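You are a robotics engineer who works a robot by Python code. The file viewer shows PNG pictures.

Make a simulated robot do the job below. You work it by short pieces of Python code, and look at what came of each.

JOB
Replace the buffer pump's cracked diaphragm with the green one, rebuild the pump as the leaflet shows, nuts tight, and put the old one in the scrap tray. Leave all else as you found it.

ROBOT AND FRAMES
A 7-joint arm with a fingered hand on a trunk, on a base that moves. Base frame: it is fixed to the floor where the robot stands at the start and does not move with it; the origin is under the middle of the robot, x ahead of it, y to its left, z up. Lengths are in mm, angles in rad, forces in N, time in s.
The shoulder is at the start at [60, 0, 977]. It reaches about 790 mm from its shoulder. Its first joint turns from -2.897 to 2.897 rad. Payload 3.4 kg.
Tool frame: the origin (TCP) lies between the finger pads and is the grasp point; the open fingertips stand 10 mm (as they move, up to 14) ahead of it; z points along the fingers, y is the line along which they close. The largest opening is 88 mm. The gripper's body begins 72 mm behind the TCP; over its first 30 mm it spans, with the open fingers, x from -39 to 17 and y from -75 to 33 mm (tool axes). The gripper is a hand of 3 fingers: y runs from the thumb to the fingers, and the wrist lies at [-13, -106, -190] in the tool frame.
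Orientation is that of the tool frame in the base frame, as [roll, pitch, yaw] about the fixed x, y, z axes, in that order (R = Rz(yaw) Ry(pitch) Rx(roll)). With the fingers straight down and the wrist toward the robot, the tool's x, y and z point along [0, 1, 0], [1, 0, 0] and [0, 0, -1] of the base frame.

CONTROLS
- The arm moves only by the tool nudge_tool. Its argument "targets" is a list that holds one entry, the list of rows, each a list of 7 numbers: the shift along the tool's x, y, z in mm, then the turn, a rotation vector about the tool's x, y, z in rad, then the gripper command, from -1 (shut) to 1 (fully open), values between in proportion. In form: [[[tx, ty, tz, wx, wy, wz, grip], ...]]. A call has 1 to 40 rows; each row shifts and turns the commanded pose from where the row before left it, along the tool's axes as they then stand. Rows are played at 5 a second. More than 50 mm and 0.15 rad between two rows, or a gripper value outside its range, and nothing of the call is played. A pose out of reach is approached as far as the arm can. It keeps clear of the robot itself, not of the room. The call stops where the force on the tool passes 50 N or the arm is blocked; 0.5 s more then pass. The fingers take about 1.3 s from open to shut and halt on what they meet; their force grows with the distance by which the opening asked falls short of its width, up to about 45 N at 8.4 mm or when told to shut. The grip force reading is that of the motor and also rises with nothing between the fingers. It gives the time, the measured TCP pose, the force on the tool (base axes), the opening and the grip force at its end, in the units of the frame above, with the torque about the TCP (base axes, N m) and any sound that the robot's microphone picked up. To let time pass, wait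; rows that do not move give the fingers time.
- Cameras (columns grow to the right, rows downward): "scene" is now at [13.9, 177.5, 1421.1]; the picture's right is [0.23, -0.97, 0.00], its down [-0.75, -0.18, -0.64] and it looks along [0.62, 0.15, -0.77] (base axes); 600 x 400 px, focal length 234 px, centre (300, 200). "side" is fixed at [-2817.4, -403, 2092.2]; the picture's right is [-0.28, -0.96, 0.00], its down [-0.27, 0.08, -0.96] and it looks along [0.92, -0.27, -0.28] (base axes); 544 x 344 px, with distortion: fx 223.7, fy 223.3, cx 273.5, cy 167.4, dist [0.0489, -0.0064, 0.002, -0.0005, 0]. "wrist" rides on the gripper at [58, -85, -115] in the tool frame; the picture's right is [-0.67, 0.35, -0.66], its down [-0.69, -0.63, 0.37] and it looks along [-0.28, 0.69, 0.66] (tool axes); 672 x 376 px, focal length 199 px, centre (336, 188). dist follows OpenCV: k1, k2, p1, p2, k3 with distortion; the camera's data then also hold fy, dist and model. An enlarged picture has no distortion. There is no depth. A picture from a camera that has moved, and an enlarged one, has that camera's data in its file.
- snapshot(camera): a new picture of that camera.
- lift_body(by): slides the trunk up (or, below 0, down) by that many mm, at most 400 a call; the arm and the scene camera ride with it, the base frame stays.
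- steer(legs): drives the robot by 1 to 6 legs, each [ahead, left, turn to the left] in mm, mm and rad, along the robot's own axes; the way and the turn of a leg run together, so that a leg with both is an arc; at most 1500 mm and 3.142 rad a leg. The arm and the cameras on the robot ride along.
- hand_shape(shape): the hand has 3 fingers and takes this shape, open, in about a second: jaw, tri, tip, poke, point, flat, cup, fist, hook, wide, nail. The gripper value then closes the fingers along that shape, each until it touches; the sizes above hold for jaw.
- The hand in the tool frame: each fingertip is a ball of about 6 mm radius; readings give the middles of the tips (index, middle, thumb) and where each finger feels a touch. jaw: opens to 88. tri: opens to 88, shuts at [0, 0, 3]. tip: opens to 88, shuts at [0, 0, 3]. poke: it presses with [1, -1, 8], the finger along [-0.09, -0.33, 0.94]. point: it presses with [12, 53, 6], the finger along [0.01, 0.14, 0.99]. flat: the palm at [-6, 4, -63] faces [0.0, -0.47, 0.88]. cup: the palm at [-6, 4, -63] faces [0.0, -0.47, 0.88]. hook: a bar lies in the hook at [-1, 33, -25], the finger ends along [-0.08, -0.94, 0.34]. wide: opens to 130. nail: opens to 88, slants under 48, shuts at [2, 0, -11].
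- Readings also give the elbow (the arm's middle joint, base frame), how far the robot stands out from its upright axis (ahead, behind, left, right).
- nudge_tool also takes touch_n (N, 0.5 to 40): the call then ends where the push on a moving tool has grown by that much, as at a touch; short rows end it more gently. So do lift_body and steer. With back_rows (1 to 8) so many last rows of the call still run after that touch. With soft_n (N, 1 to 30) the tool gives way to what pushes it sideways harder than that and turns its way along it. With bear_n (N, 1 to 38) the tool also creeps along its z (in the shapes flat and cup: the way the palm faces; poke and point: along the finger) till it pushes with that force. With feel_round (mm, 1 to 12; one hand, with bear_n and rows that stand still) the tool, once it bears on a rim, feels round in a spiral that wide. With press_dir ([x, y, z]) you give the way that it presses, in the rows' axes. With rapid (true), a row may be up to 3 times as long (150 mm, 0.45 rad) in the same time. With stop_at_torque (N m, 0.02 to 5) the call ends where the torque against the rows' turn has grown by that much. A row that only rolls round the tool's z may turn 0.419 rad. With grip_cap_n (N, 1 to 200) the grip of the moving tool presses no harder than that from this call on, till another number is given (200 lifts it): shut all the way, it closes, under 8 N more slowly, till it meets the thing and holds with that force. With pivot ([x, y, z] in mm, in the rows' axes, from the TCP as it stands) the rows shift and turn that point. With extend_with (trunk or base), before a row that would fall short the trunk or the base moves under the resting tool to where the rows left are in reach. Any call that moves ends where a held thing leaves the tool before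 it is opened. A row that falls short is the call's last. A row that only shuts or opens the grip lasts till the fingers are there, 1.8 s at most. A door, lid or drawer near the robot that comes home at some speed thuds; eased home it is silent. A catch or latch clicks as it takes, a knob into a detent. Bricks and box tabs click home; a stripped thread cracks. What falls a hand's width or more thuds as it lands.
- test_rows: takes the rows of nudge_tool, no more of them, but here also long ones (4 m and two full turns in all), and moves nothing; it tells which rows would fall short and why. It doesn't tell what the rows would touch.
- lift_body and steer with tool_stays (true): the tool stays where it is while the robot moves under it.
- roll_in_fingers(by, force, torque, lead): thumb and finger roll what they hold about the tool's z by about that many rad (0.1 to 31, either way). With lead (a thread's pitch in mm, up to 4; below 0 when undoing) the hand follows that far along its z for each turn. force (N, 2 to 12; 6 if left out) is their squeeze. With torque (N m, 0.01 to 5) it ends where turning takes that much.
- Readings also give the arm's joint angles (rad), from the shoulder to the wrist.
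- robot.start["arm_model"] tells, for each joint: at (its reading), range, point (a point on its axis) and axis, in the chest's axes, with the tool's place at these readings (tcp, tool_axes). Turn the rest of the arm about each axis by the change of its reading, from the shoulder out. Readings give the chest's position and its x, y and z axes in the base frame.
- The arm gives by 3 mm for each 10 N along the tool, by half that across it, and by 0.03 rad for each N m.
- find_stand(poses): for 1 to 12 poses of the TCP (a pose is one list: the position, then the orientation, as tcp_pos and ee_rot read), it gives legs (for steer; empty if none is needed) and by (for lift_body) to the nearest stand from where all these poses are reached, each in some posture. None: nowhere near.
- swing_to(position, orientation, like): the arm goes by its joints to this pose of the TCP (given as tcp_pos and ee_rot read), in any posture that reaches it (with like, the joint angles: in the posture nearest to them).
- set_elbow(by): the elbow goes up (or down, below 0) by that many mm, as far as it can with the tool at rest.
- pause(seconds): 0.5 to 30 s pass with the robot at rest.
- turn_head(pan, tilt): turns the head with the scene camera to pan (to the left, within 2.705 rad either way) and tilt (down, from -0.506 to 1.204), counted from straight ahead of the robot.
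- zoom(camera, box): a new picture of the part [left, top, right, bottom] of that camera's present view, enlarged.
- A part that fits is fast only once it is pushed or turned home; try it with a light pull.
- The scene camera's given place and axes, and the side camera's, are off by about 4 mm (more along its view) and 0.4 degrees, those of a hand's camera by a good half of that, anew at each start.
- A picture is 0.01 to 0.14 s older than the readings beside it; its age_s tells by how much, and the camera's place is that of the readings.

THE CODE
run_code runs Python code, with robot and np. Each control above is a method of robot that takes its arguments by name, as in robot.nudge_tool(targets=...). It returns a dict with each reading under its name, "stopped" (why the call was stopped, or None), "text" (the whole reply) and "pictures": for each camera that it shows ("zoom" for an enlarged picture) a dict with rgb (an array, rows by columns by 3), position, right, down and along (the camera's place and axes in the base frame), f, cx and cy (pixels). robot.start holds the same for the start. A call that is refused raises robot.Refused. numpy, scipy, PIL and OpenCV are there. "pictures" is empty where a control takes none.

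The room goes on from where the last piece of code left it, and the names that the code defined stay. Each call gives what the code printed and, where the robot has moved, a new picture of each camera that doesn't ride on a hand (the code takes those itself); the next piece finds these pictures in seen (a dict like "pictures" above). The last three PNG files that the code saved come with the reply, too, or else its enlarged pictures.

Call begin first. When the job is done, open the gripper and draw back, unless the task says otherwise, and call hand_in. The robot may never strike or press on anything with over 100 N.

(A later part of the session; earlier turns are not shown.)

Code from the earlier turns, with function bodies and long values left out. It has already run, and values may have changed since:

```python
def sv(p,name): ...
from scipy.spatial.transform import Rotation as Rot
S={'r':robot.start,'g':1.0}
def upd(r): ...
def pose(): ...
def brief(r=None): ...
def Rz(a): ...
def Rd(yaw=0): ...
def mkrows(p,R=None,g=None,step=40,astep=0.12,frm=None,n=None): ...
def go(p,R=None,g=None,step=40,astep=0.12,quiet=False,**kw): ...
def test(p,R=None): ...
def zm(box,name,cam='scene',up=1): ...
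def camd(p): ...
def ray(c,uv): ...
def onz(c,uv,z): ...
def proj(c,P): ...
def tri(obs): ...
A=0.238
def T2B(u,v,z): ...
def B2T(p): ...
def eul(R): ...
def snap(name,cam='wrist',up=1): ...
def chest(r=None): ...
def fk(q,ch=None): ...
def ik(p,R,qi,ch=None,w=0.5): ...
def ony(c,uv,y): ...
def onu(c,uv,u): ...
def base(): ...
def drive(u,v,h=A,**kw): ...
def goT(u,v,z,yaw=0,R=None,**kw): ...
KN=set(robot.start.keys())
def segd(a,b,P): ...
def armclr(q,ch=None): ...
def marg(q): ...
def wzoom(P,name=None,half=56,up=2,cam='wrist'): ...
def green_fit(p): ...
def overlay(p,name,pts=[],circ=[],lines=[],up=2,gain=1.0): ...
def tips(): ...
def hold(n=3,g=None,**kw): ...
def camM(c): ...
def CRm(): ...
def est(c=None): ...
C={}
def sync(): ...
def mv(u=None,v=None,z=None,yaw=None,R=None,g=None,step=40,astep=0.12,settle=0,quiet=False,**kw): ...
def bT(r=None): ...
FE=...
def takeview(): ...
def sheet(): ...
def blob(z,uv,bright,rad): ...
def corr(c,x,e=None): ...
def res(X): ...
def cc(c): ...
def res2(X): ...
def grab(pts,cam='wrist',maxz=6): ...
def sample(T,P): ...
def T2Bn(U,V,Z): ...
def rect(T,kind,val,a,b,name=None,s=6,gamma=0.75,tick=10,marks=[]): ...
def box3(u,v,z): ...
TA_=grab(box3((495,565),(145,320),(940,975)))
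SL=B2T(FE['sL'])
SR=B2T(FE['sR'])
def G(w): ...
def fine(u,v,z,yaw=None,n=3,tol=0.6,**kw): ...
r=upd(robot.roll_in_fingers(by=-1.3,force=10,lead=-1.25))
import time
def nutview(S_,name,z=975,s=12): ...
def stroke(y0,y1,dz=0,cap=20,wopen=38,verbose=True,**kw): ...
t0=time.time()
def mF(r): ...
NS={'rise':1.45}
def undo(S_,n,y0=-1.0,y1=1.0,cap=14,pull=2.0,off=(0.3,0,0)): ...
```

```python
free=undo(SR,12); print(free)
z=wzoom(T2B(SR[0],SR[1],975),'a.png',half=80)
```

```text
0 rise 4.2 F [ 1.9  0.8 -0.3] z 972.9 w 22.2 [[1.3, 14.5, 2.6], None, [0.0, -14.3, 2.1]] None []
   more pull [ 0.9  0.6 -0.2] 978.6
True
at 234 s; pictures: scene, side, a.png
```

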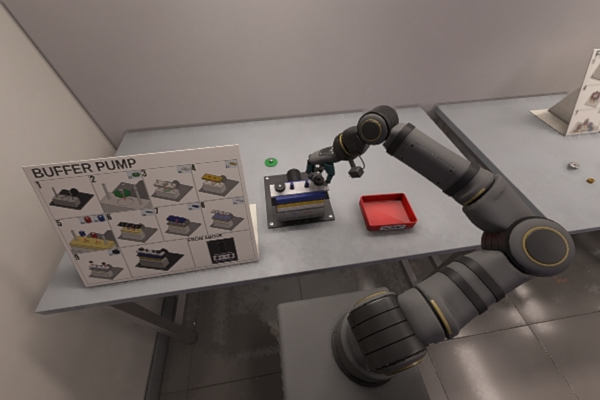

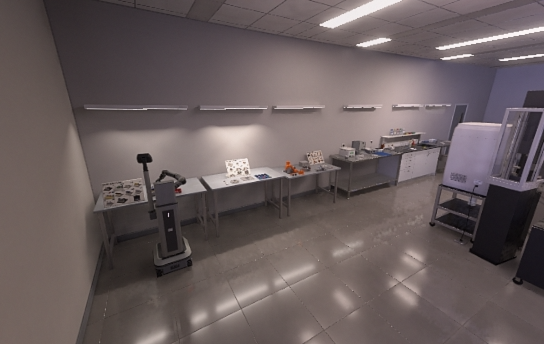

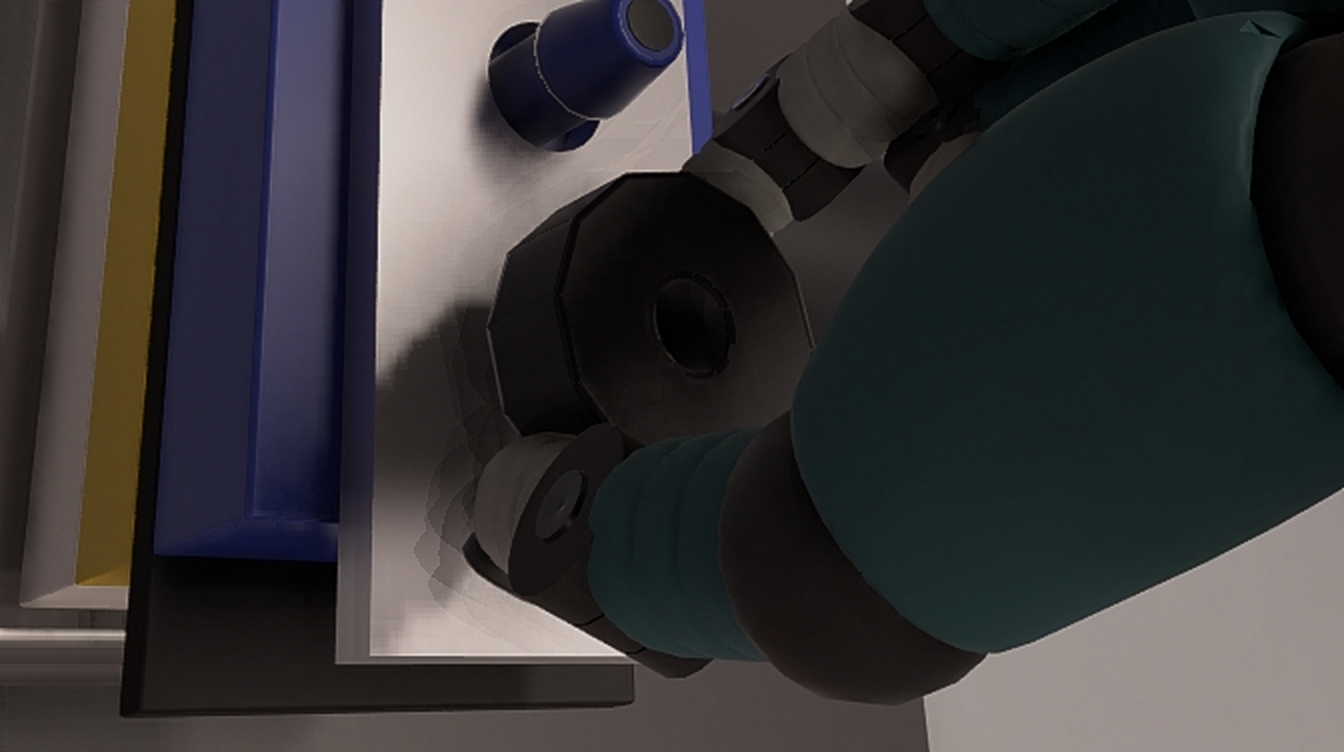

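```python
r=mv(z=1000,step=2,touch_n=4,settle=2)
z=wzoom(T2B(SR[0],SR[1],980),'a.png',half=80)
zm(list(np.r_[proj(seen['scene'],FE['sR'])-[50,33],proj(seen['scene'],FE['sR'])+[50,33]]),'b.png',up=2)
```

```text
t 236.7  uvz [528.1 179.6 997.6] rv [  1   2 995] F [-0.  -0.3 -0.4] T [0.01 0.01 0.  ] w 21.9 ff 7.3 cz 986.6 ['touch: [[1.3, 12.7, 3.6], -, [-0.2, -15.0, 1.7]]']
at 237 s; pictures: scene, side, a.png, b.png
```

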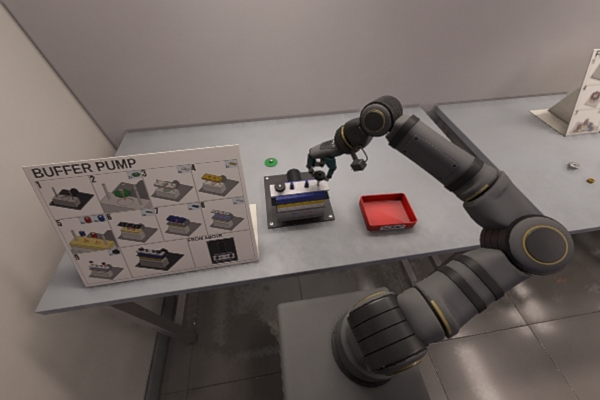

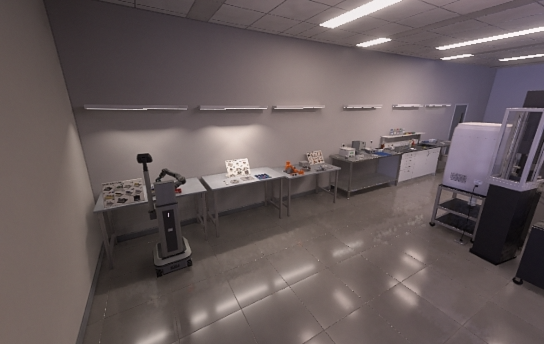

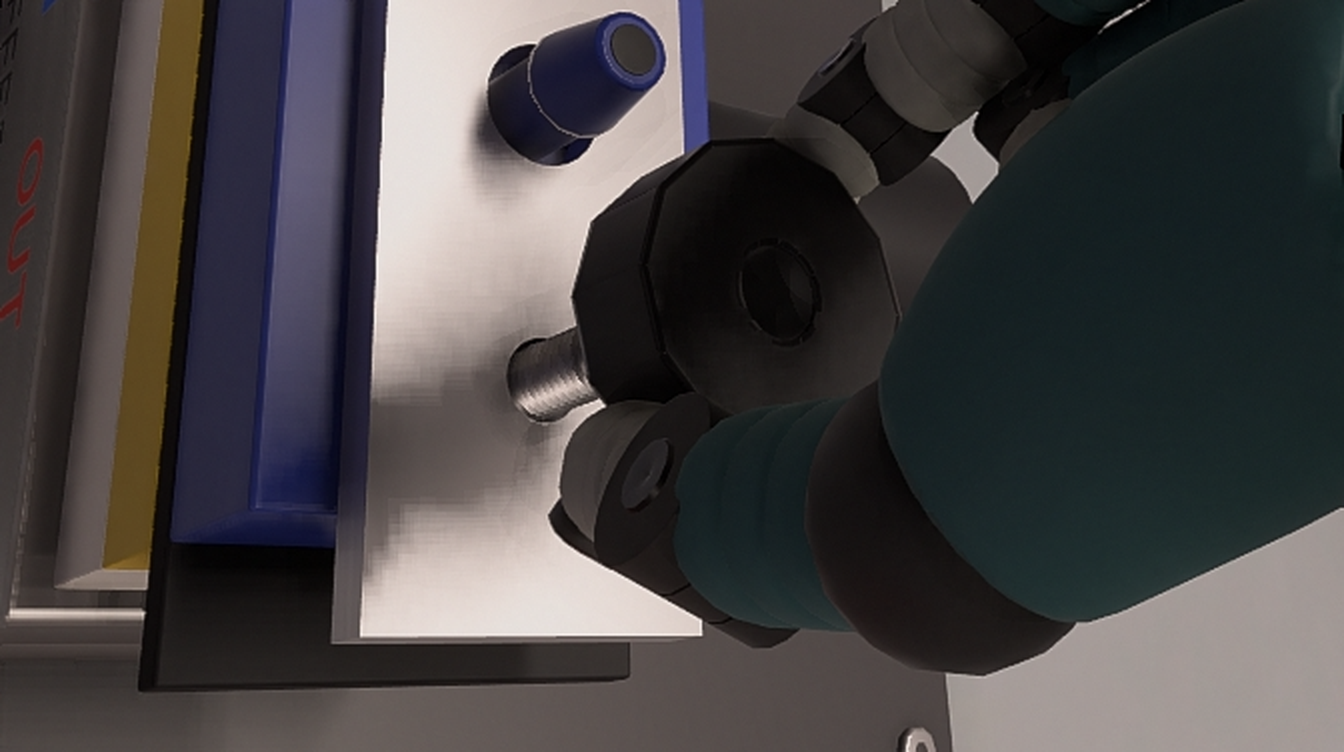

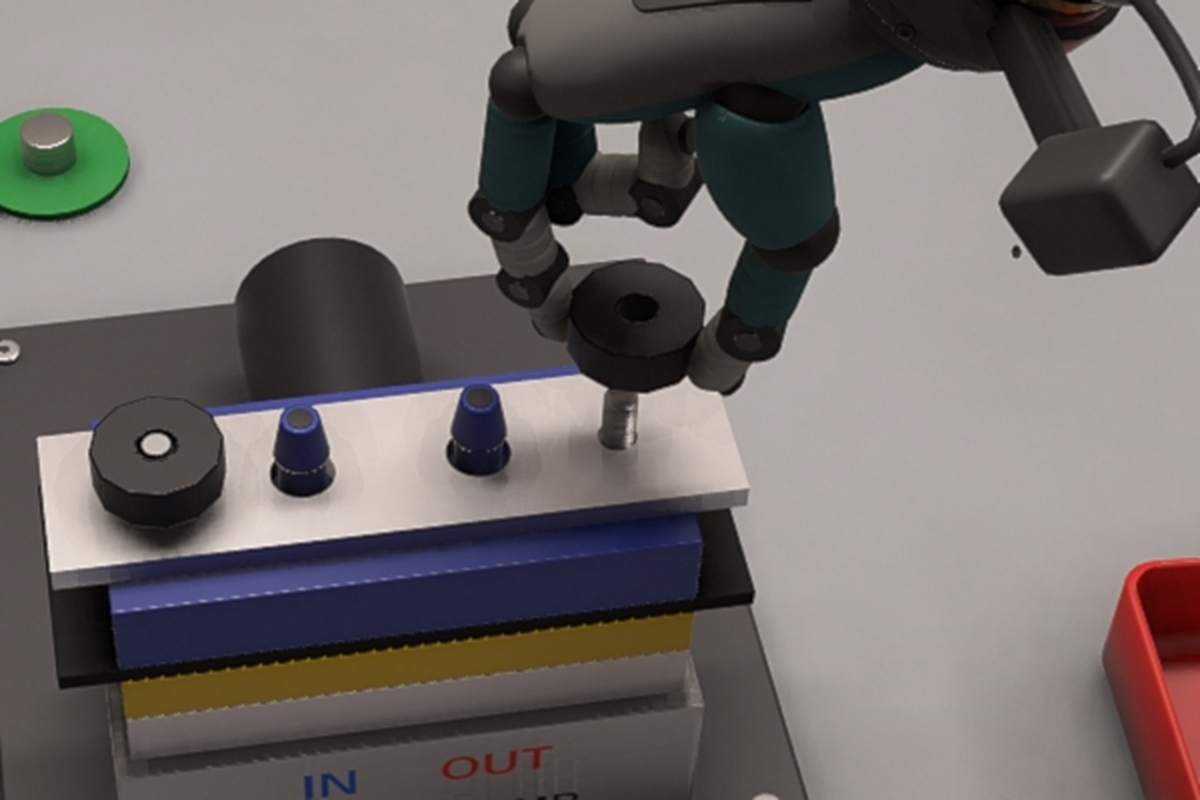

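```python
def setdown(u,v,zguess,wopen,yaw=0,ztr=1030,tn=1.5,up=None):
    mv(z=ztr,step=15,quiet=True); mv(u,v,ztr,yaw=yaw,step=25,quiet=True); mv(z=zguess+12,step=20,settle=1,quiet=True)
    r=mv(z=zguess-8,step=1.5,touch_n=tn); return r
setdown(745,165,860,40)
z=wzoom(C['p'],'a.png',half=80)
hold(1,g=G(40)); hold(2); mv(z=920,step=12,settle=2)
T=grab(box3((725,765),(145,185),(850,866))); rect(T,'top',864,(135,195),(715,775),'b.png',s=12,gamma=0.55)
```

```text
t 244.6 stopped in row 9: the force on the tool changed by as much as was aske uvz [743.8 165.  861.8] rv [ 4  5 -5] F [ 0.3 -1.1  2.5] T [-0.03 -0.03 -0.02] w 21.9 ff 6.7 cz 988.2 ['touch: [[0.9, 14.6, 5.6], -, [0.4, -14.6, 1.1]]']
t 248.2  uvz [742.2 163.2 920.8] rv [ 4  7 -8] F [ 0.1 -0.3  0.4] T [ 0.04 -0.01 -0.01] w 40.5 ff 0.0 cz 988.2
at 248 s; pictures: scene, side, a.png, b.png
```

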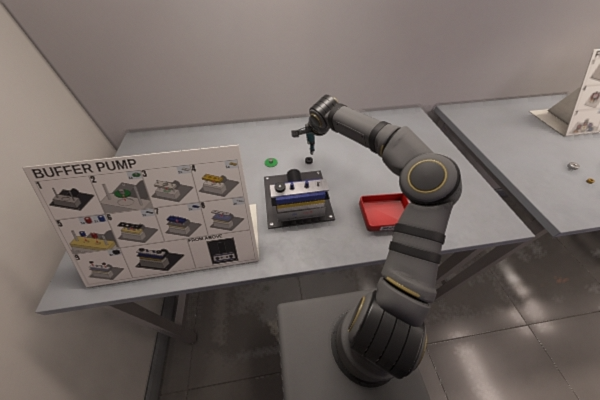

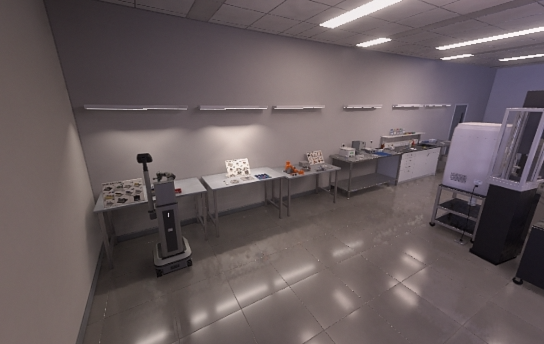

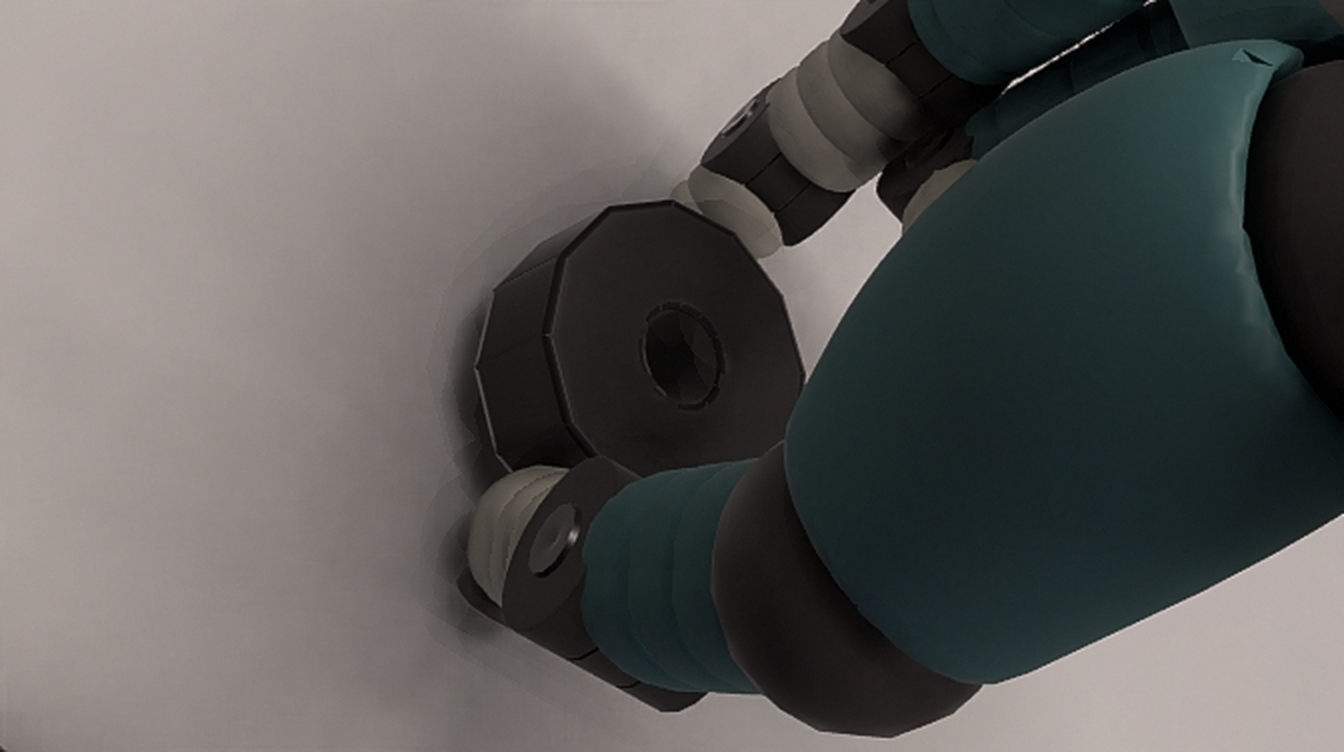

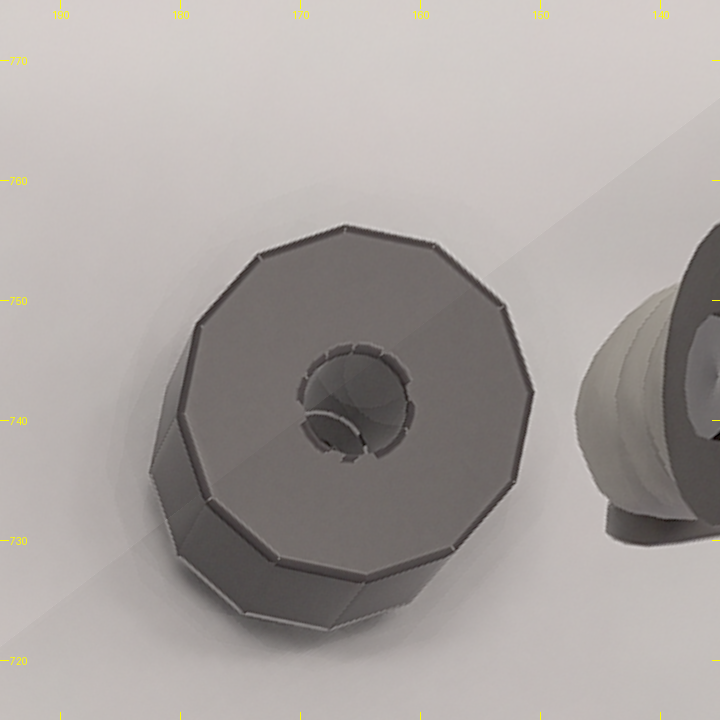

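```python
PARK={'nutR':(741.4,165.4)}
def fine(u,v,z,yaw=0,R=None,n=3,tol=0.7,pr=True,**kw):
    Rt=Rd(A+yaw) if R is None else R; t=np.array([u,v,z],float)
    mv(u,v,z,R=Rt,settle=2,quiet=True,**kw)
    for i in range(n):
        pe,Re=est(); e=t-B2T(pe); er=Rot.from_matrix(Re@Rt.T).as_rotvec()
        if np.abs(e).max()<tol and np.abs(er).max()<0.003: break
        C['p']=C['p']-0.8*T2B(*e); C['R']=Rot.from_rotvec(0.8*er).as_matrix()@C['R']
        mv(u,v,z,R=Rt,settle=2,quiet=True,**kw)
    pe,Re=est()
    if pr: print('fine',B2T(pe).round(2),'rv',(B2T(Rot.from_matrix(Re@Rt.T).as_rotvec())*1000).round())
mv(z=1030,quiet=True); mv(SL[0],SL[1]-20,1030,yaw=0.4,g=G(42),quiet=True)
fine(SL[0],SL[1],992,yaw=0.4); print(armclr(S['r']['joint angles']))
mv(z=972,step=4,touch_n=3,settle=2); print(B2T(est()[0]))
z=wzoom(T2B(SL[0],SL[1],970),'a.png',half=80)
mv(yaw=-0.3,astep=0.15,touch_n=4,settle=1); print(armclr(S['r']['joint angles']))
zm([190,100,370,220],'b.png',up=2)
```

```text
fine [528.43 283.45 990.35] rv [ 1. -1. -6.]
([87, 15], array([ 227.,   -1., 1200.]))
t 255.7  uvz [529.  281.9 970.7] rv [ -1  -2 393] F [ 0.2 -0.8 -0.3] T [-0.    0.03 -0.02] w 42.0 ff 0.1 cz 987.6 
[529.22 282.25 970.37]
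t 257.6  uvz [530.  284.4 970.6] rv [   6   -2 -310] F [-0.6 -0.2  0.6] T [-0.   -0.01 -0.03] w 42.0 ff 0.1 cz 987.6 
([72, 8], array([ 203.,   97., 1244.]))
at 258 s; pictures: scene, side, a.png, b.png
```

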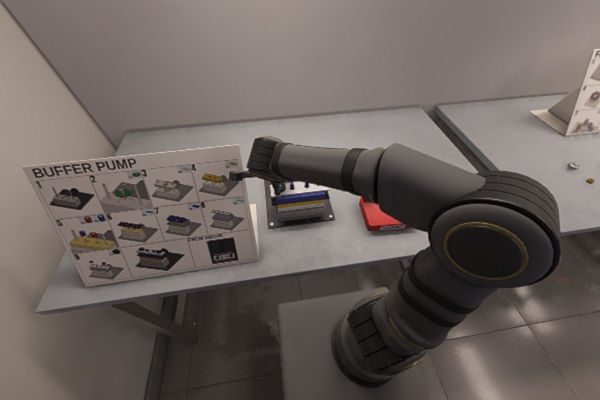

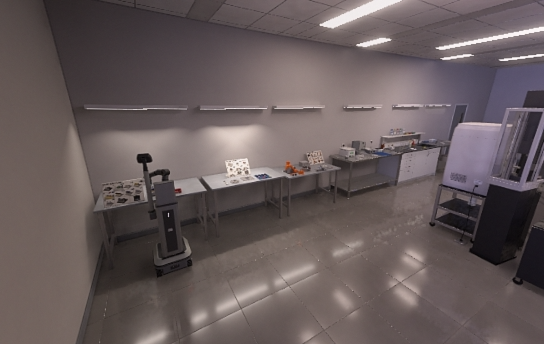

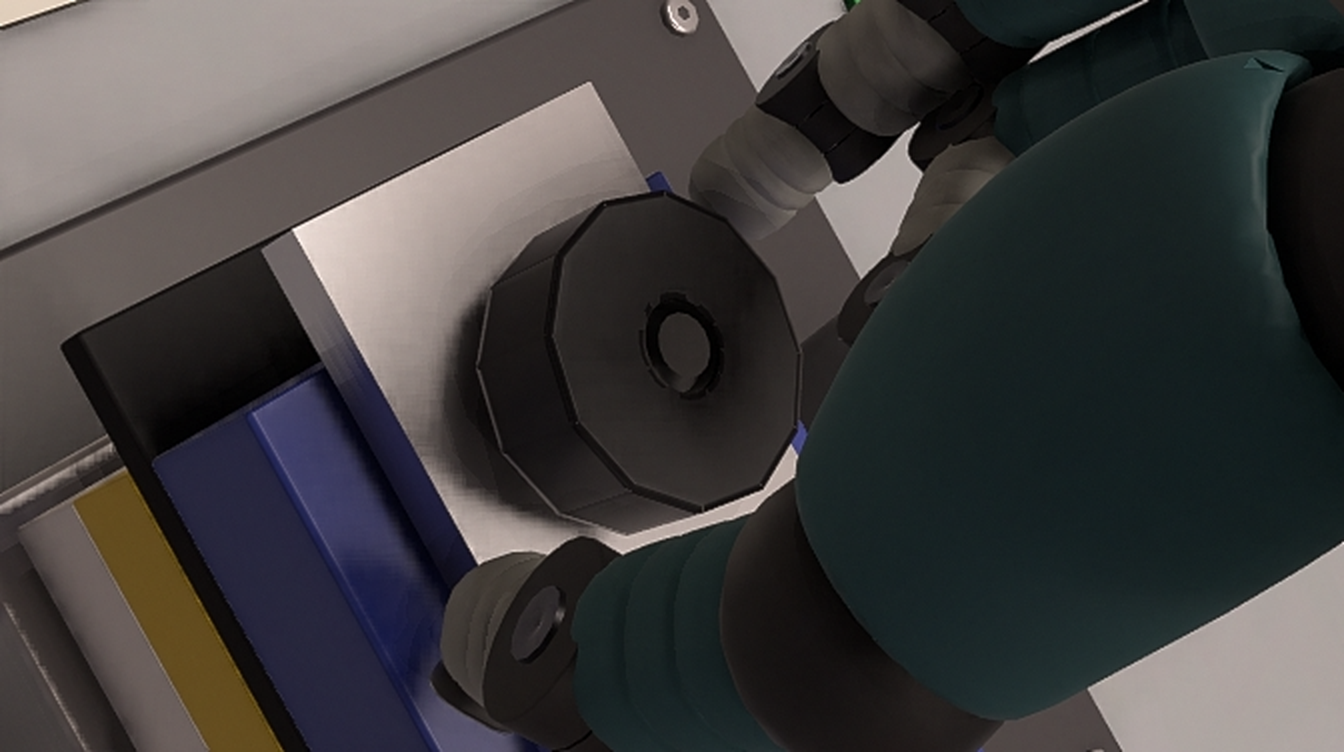

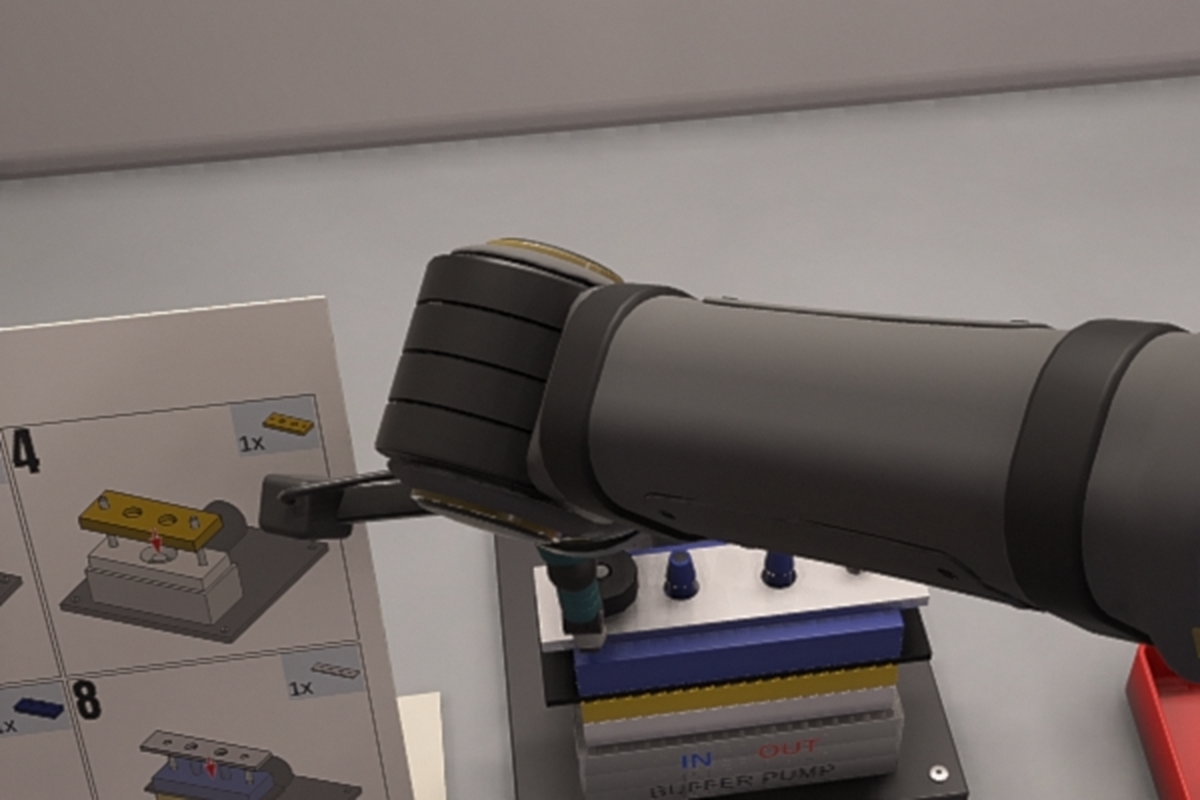

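```python
mv(SL[0],SL[1],972.5,settle=1,quiet=True)
hold(1,g=-1,grip_cap_n=30); hold(3); bT()
for y in np.arange(-0.26,0.15,0.04):
    r=mv(yaw=float(y),settle=2,quiet=True); print(round(y,2),B2T(r['torque']),mF(r).round(1),round(r['ee_rot'][2]-np.pi/2-A,3),r['fingertips'][0],r['fingertips'][2],[l for l in r['text'].split('\n') if l.split(':')[0] not in KN and not l.startswith(('joints','mean','touch'))])
mv(yaw=1.05,astep=0.2,settle=1); hold(1,g=G(38))
NS['rise']=0.27
free=undo(SL,8,y0=-0.3,y1=1.05); print(free)
z=wzoom(T2B(SL[0],SL[1],975),'a.png',half=80)
```

```text
t 260.5  uvz [528.6 284.4 972.3] rv [   6   -2 -307] F [-1.5  0.1 -0.1] T [-0.01  0.02  0.01] w 19.2 ff 29.9 cz 987.6 ['touch: [[0.3, 12.7, 2.9], -, [0.4, -14.9, 2.5]]']
-0.26 [-0.    0.03 -0.06] [-2.6 -0.7 -0.4] -0.269 [0.4, 15.1, 2.7] [1.2, -18.5, 2.2] []
-0.22 [ 0.    0.01 -0.04] [-1.5 -0.9  0.4] -0.23 [0.4, 15.1, 2.7] [1.2, -18.5, 2.2] []
-0.18 [ 0.    0.01 -0.02] [-0.1 -1.8  0.4] -0.191 [0.5, 16.2, 3.0] [1.2, -18.5, 2.2] []
-0.14 [-0.02 -0.03 -0.05] [-0.7  0.  -0.3] -0.15 [0.5, 16.2, 3.0] [1.2, -18.5, 2.2] []
-0.1 [ 0.02 -0.04 -0.05] [-1.5  1.8  0.3] -0.112 [0.9, 16.2, 3.1] [-2.2, -17.6, 1.8] []
-0.06 [ 0.01 -0.02 -0.05] [-0.4  1.3  0.8] -0.067 [0.9, 16.2, 3.1] [-1.5, -18.0, 2.1] []
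-0.02 [ 0.03 -0.02 -0.03] [-1.7  1.9  0.6] -0.027 [0.9, 16.2, 3.1] [-0.1, -17.1, 2.5] []
0.02 [-0.    0.03 -0.05] [-3.1  2.1 -0. ] 0.012 [1.2, 15.2, 2.8] [1.0, -17.5, 2.4] []
0.06 [ 0.01 -0.01 -0.07] [-2.2  2.1 -0.2] 0.052 [1.2, 15.2, 2.8] [1.0, -17.5, 2.4] []
0.1 [-0.03 -0.02 -0.05] [-1.5  2.   0. ] 0.088 [1.2, 15.2, 2.8] [1.0, -17.5, 2.4] []
0.14 [-0.01  0.01 -0.02] [-0.9  2.  -0.4] 0.132 [1.2, 15.2, 2.8] [1.0, -17.5, 2.4] []
t 270.4  uvz [529.6 282.8 971.7] rv [   6   -6 1045] F [1.3 3.9 0.9] T [ 0.01 -0.01 -0.05] w 18.7 ff 30.2 cz 987.6 ['touch: [[0.8, 13.7, 4.3], -, [-0.7, -13.9, 1.8]]']
0 rise 0.5 F [-0.2  3.2 -3.8] z 972.3 w 21.7 [[2.4, 12.7, 3.9], None, [0.5, -14.8, 3.0]] None []
1 rise 0.8 F [ 1.1  2.1 -1.9] z 972.2 w 22.6 [[0.2, 15.5, 4.1], None, [0.7, -13.6, 1.8]] None []
2 rise 1.1 F [-0.7  2.8 -4. ] z 971.7 w 20.4 [[2.5, 12.8, 4.4], None, [0.5, -14.7, 2.5]] None []
3 rise 1.3 F [ 0.6  3.8 -2.1] z 971.1 w 21.0 [[1.9, 14.3, 3.1], None, [1.1, -13.8, 2.7]] None []
4 rise 1.6 F [ 2.7  1.2 -3.5] z 972.4 w 21.9 [[1.3, 13.5, 2.7], None, [1.0, -15.0, 2.3]] None []
5 rise 1.9 F [ 0.8  3.  -2.2] z 972.5 w 20.6 [[0.3, 13.0, 4.6], None, [0.9, -14.4, 2.1]] None []
6 rise 2.2 F [-0.1  4.2 -1.6] z 972.8 w 21.3 [[-0.6, 12.8, 3.4], None, [-0.3, -15.2, 2.3]] None []
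7 rise 2.4 F [-1.3  5.1 -2.7] z 972.2 w 22.7 [[0.4, 12.6, 2.4], None, [-1.1, -14.8, 2.0]] None []
False
at 342 s; pictures: scene, side, a.png
```

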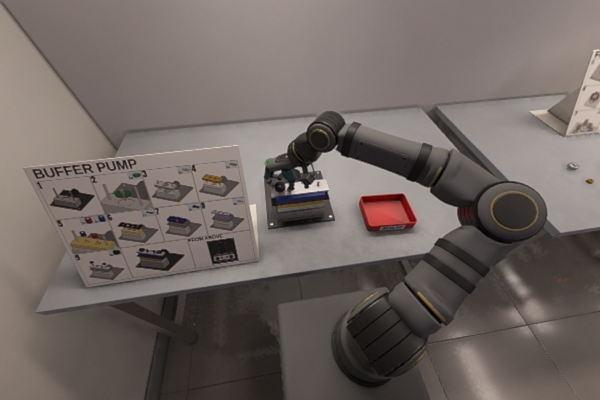

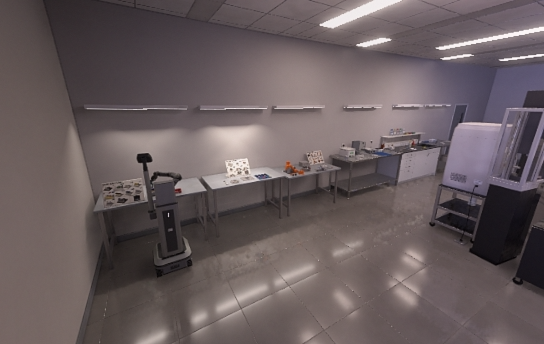

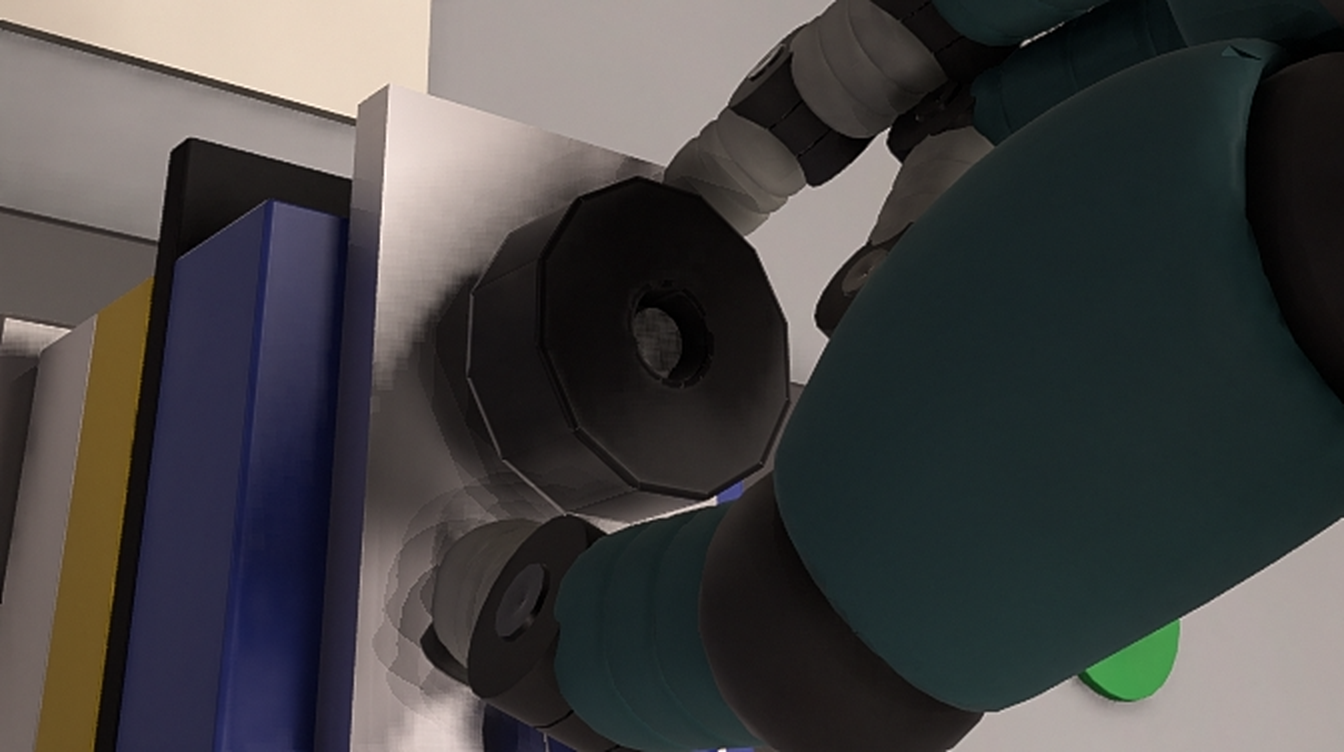

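```python
free=undo((SL[0],SL[1]+1.0),12,y0=-0.3,y1=1.05) if not NS.update(rise=NS['rise']+1.5) else None; print(free,NS)
if free: mv(z=1003,step=2,touch_n=4,settle=2)
z=wzoom(T2B(SL[0],SL[1],980),'a.png',half=80)
```

```text
0 rise 4.2 F [-2.2  3.4 -2.7] z 974.8 w 22.5 [[1.3, 13.6, 3.1], None, [1.1, -16.2, 2.5]] None []
1 rise 4.5 F [-0.7  4.5 -2.3] z 974.9 w 23.5 [[-2.1, 13.2, 2.4], None, [1.6, -15.2, 2.4]] None []
2 rise 4.7 F [-0.5  3.5 -2. ] z 973.7 w 22.2 [[-0.1, 13.1, 2.9], None, [-0.4, -15.2, 2.1]] None []
3 rise 5.0 F [ 0.2  2.  -3. ] z 974.2 w 24.6 [[0.9, 13.6, 3.3], None, [-0.7, -16.1, 2.0]] None []
4 rise 5.3 F [-2.6  3.2 -2.8] z 973.6 w 21.3 [[-0.3, 12.8, 3.8], None, [2.3, -15.5, 2.3]] None []
5 rise 5.5 F [-3.3  4.3 -1. ] z 974.4 w 20.9 [[0.3, 11.4, 3.4], None, [1.4, -16.5, 1.4]] None []
6 rise 5.8 F [-2.4  1.6 -0.9] z 974.4 w 24.1 [[0.0, 12.9, 3.3], None, [-0.1, -15.2, 1.5]] None []
7 rise 6.1 F [-2.   0.5 -0.3] z 973.6 w 22.9 [[1.3, 14.6, 2.8], None, [0.0, -15.2, 3.3]] None []
   more pull [-1.9  0.5 -0.7] 976.7
True {'rise': 6.067183463481175}
t 415.2  uvz [531.8 283.7 998.6] rv [   7    1 1042] F [ 0.4 -0.3  0.2] T [-0.   -0.01 -0.01] w 24.8 ff 6.3 cz 989.5 ['touch: [[0.5, 14.3, 2.4], -, [-0.1, -14.2, 1.8]]']
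at 415 s; pictures: scene, side, a.png
```

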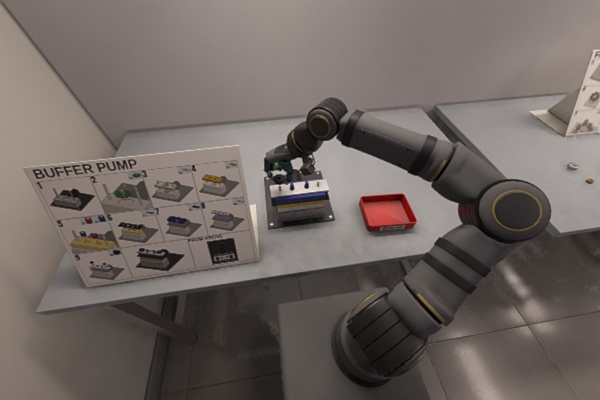

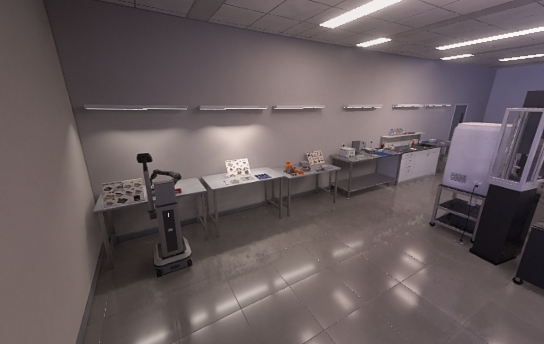

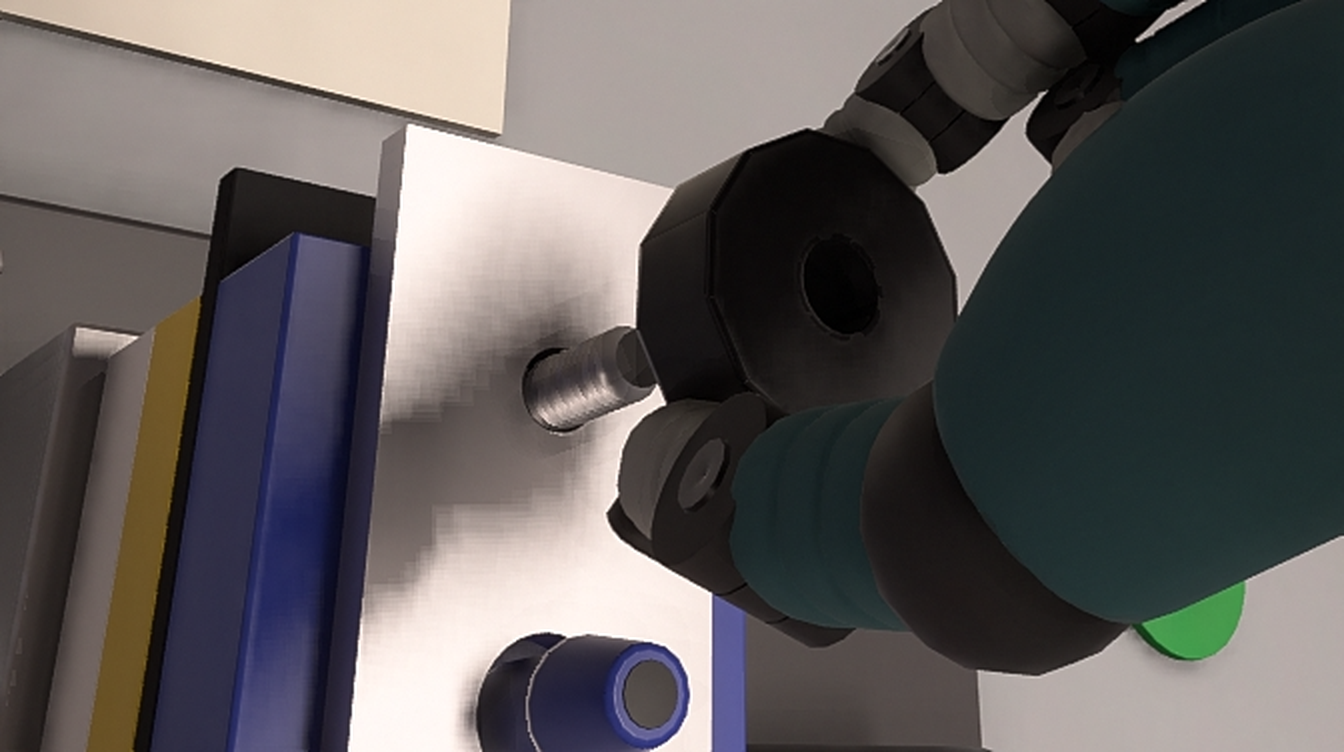

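```python
sync()
setdown(745,228,861,40,yaw=0.1,ztr=1040)
hold(1,g=G(40)); hold(2); mv(z=920,step=12,settle=2)
T=grab(box3((725,765),(208,248),(850,866))); rect(T,'top',864,(198,258),(715,775),'b.png',s=10,gamma=0.55)
mv(z=1060,quiet=True); mv(600,120,1060,yaw=1.5,astep=0.14,quiet=True)
r=upd(robot.hand_shape(shape='jaw')); S['g']=1; hold(1,g=G(58)); hold(3); bT(); print(S['r']['fingertips'])
sc=robot.snapshot(camera='scene')['pictures']['scene']; c=proj(sc,pose()[0]+[0,0,30]); zm(list(np.r_[c-[50,33],c+[50,33]]),'a.png',up=2)
```

```text
t 423.7 stopped in row 11: the force on the tool changed by as much as was ask uvz [743.4 226.7 860.2] rv [  1  -4 101] F [ 0.1 -0.1 -0.7] T [ 0.04  0.   -0.02] w 24.8 ff 6.4 cz 989.3 ['touch: [[0.0, 13.3, 2.9], -, [0.1, -15.2, 1.7]]']
t 427.6  uvz [744.6 227.  921.6] rv [  1  -2 101] F [-0.3 -0.1  0.4] T [ 0.    0.   -0.01] w 39.4 ff 0.0 cz 989.4 
t 434.3  uvz [ 598.6  118.2 1060.2] rv [  -2   -1 1498] F [-0.   0.2  0. ] T [-0.   -0.01  0.01] w 58.4 ff 0.2 cz 989.7 
[[4.8, 34.9, 2.8], [-8.4, 34.9, 2.5], [-0.7, -36.4, 3.3]]
at 434 s; pictures: scene, side, b.png, a.png
```

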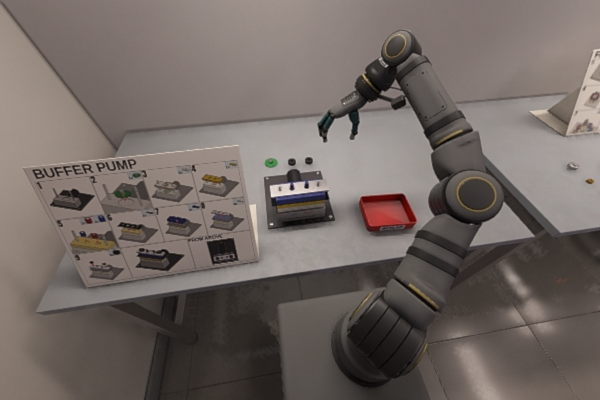

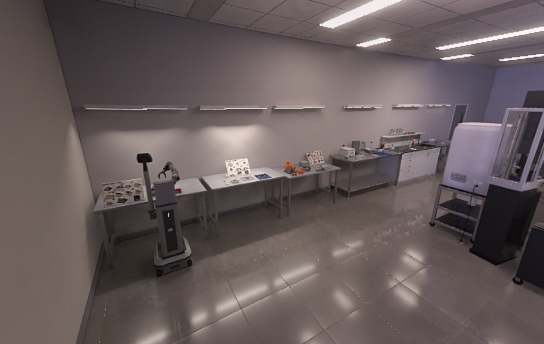

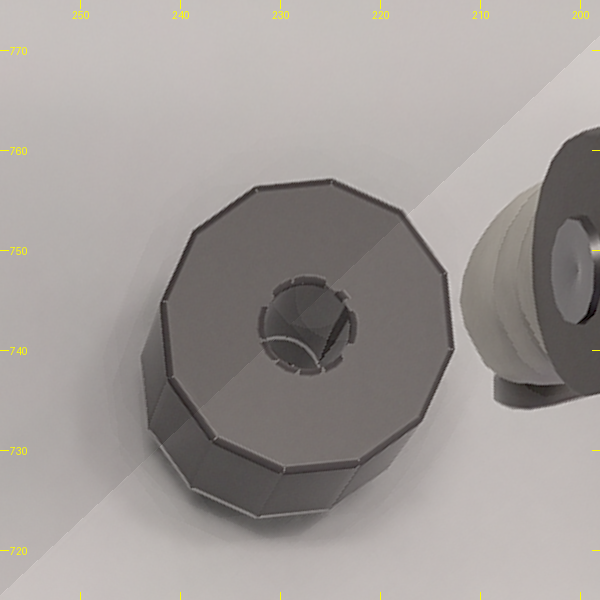

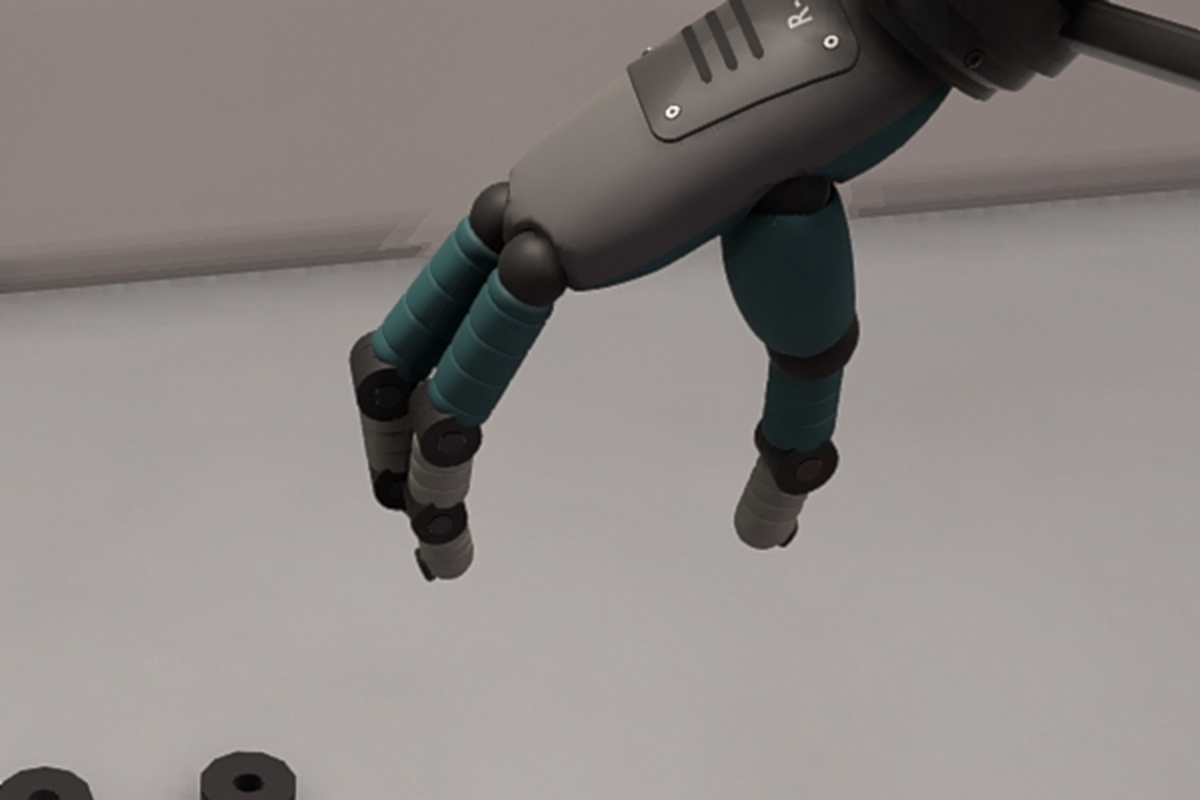

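```python
PARK['nutL']=(742.4,227.3)
T=grab(box3((555,670),(195,270),(880,910)))
rect(T,'top',900,(170,300),(540,690),'a.png',s=6,gamma=0.6)
print(B2T(T[0]['position']),B2T(TA_[0]['position']))
```

```text
[ 534.56   35.14 1177.12] [ 470.81  255.43 1197.92]
at 434 s; pictures: a.png
```

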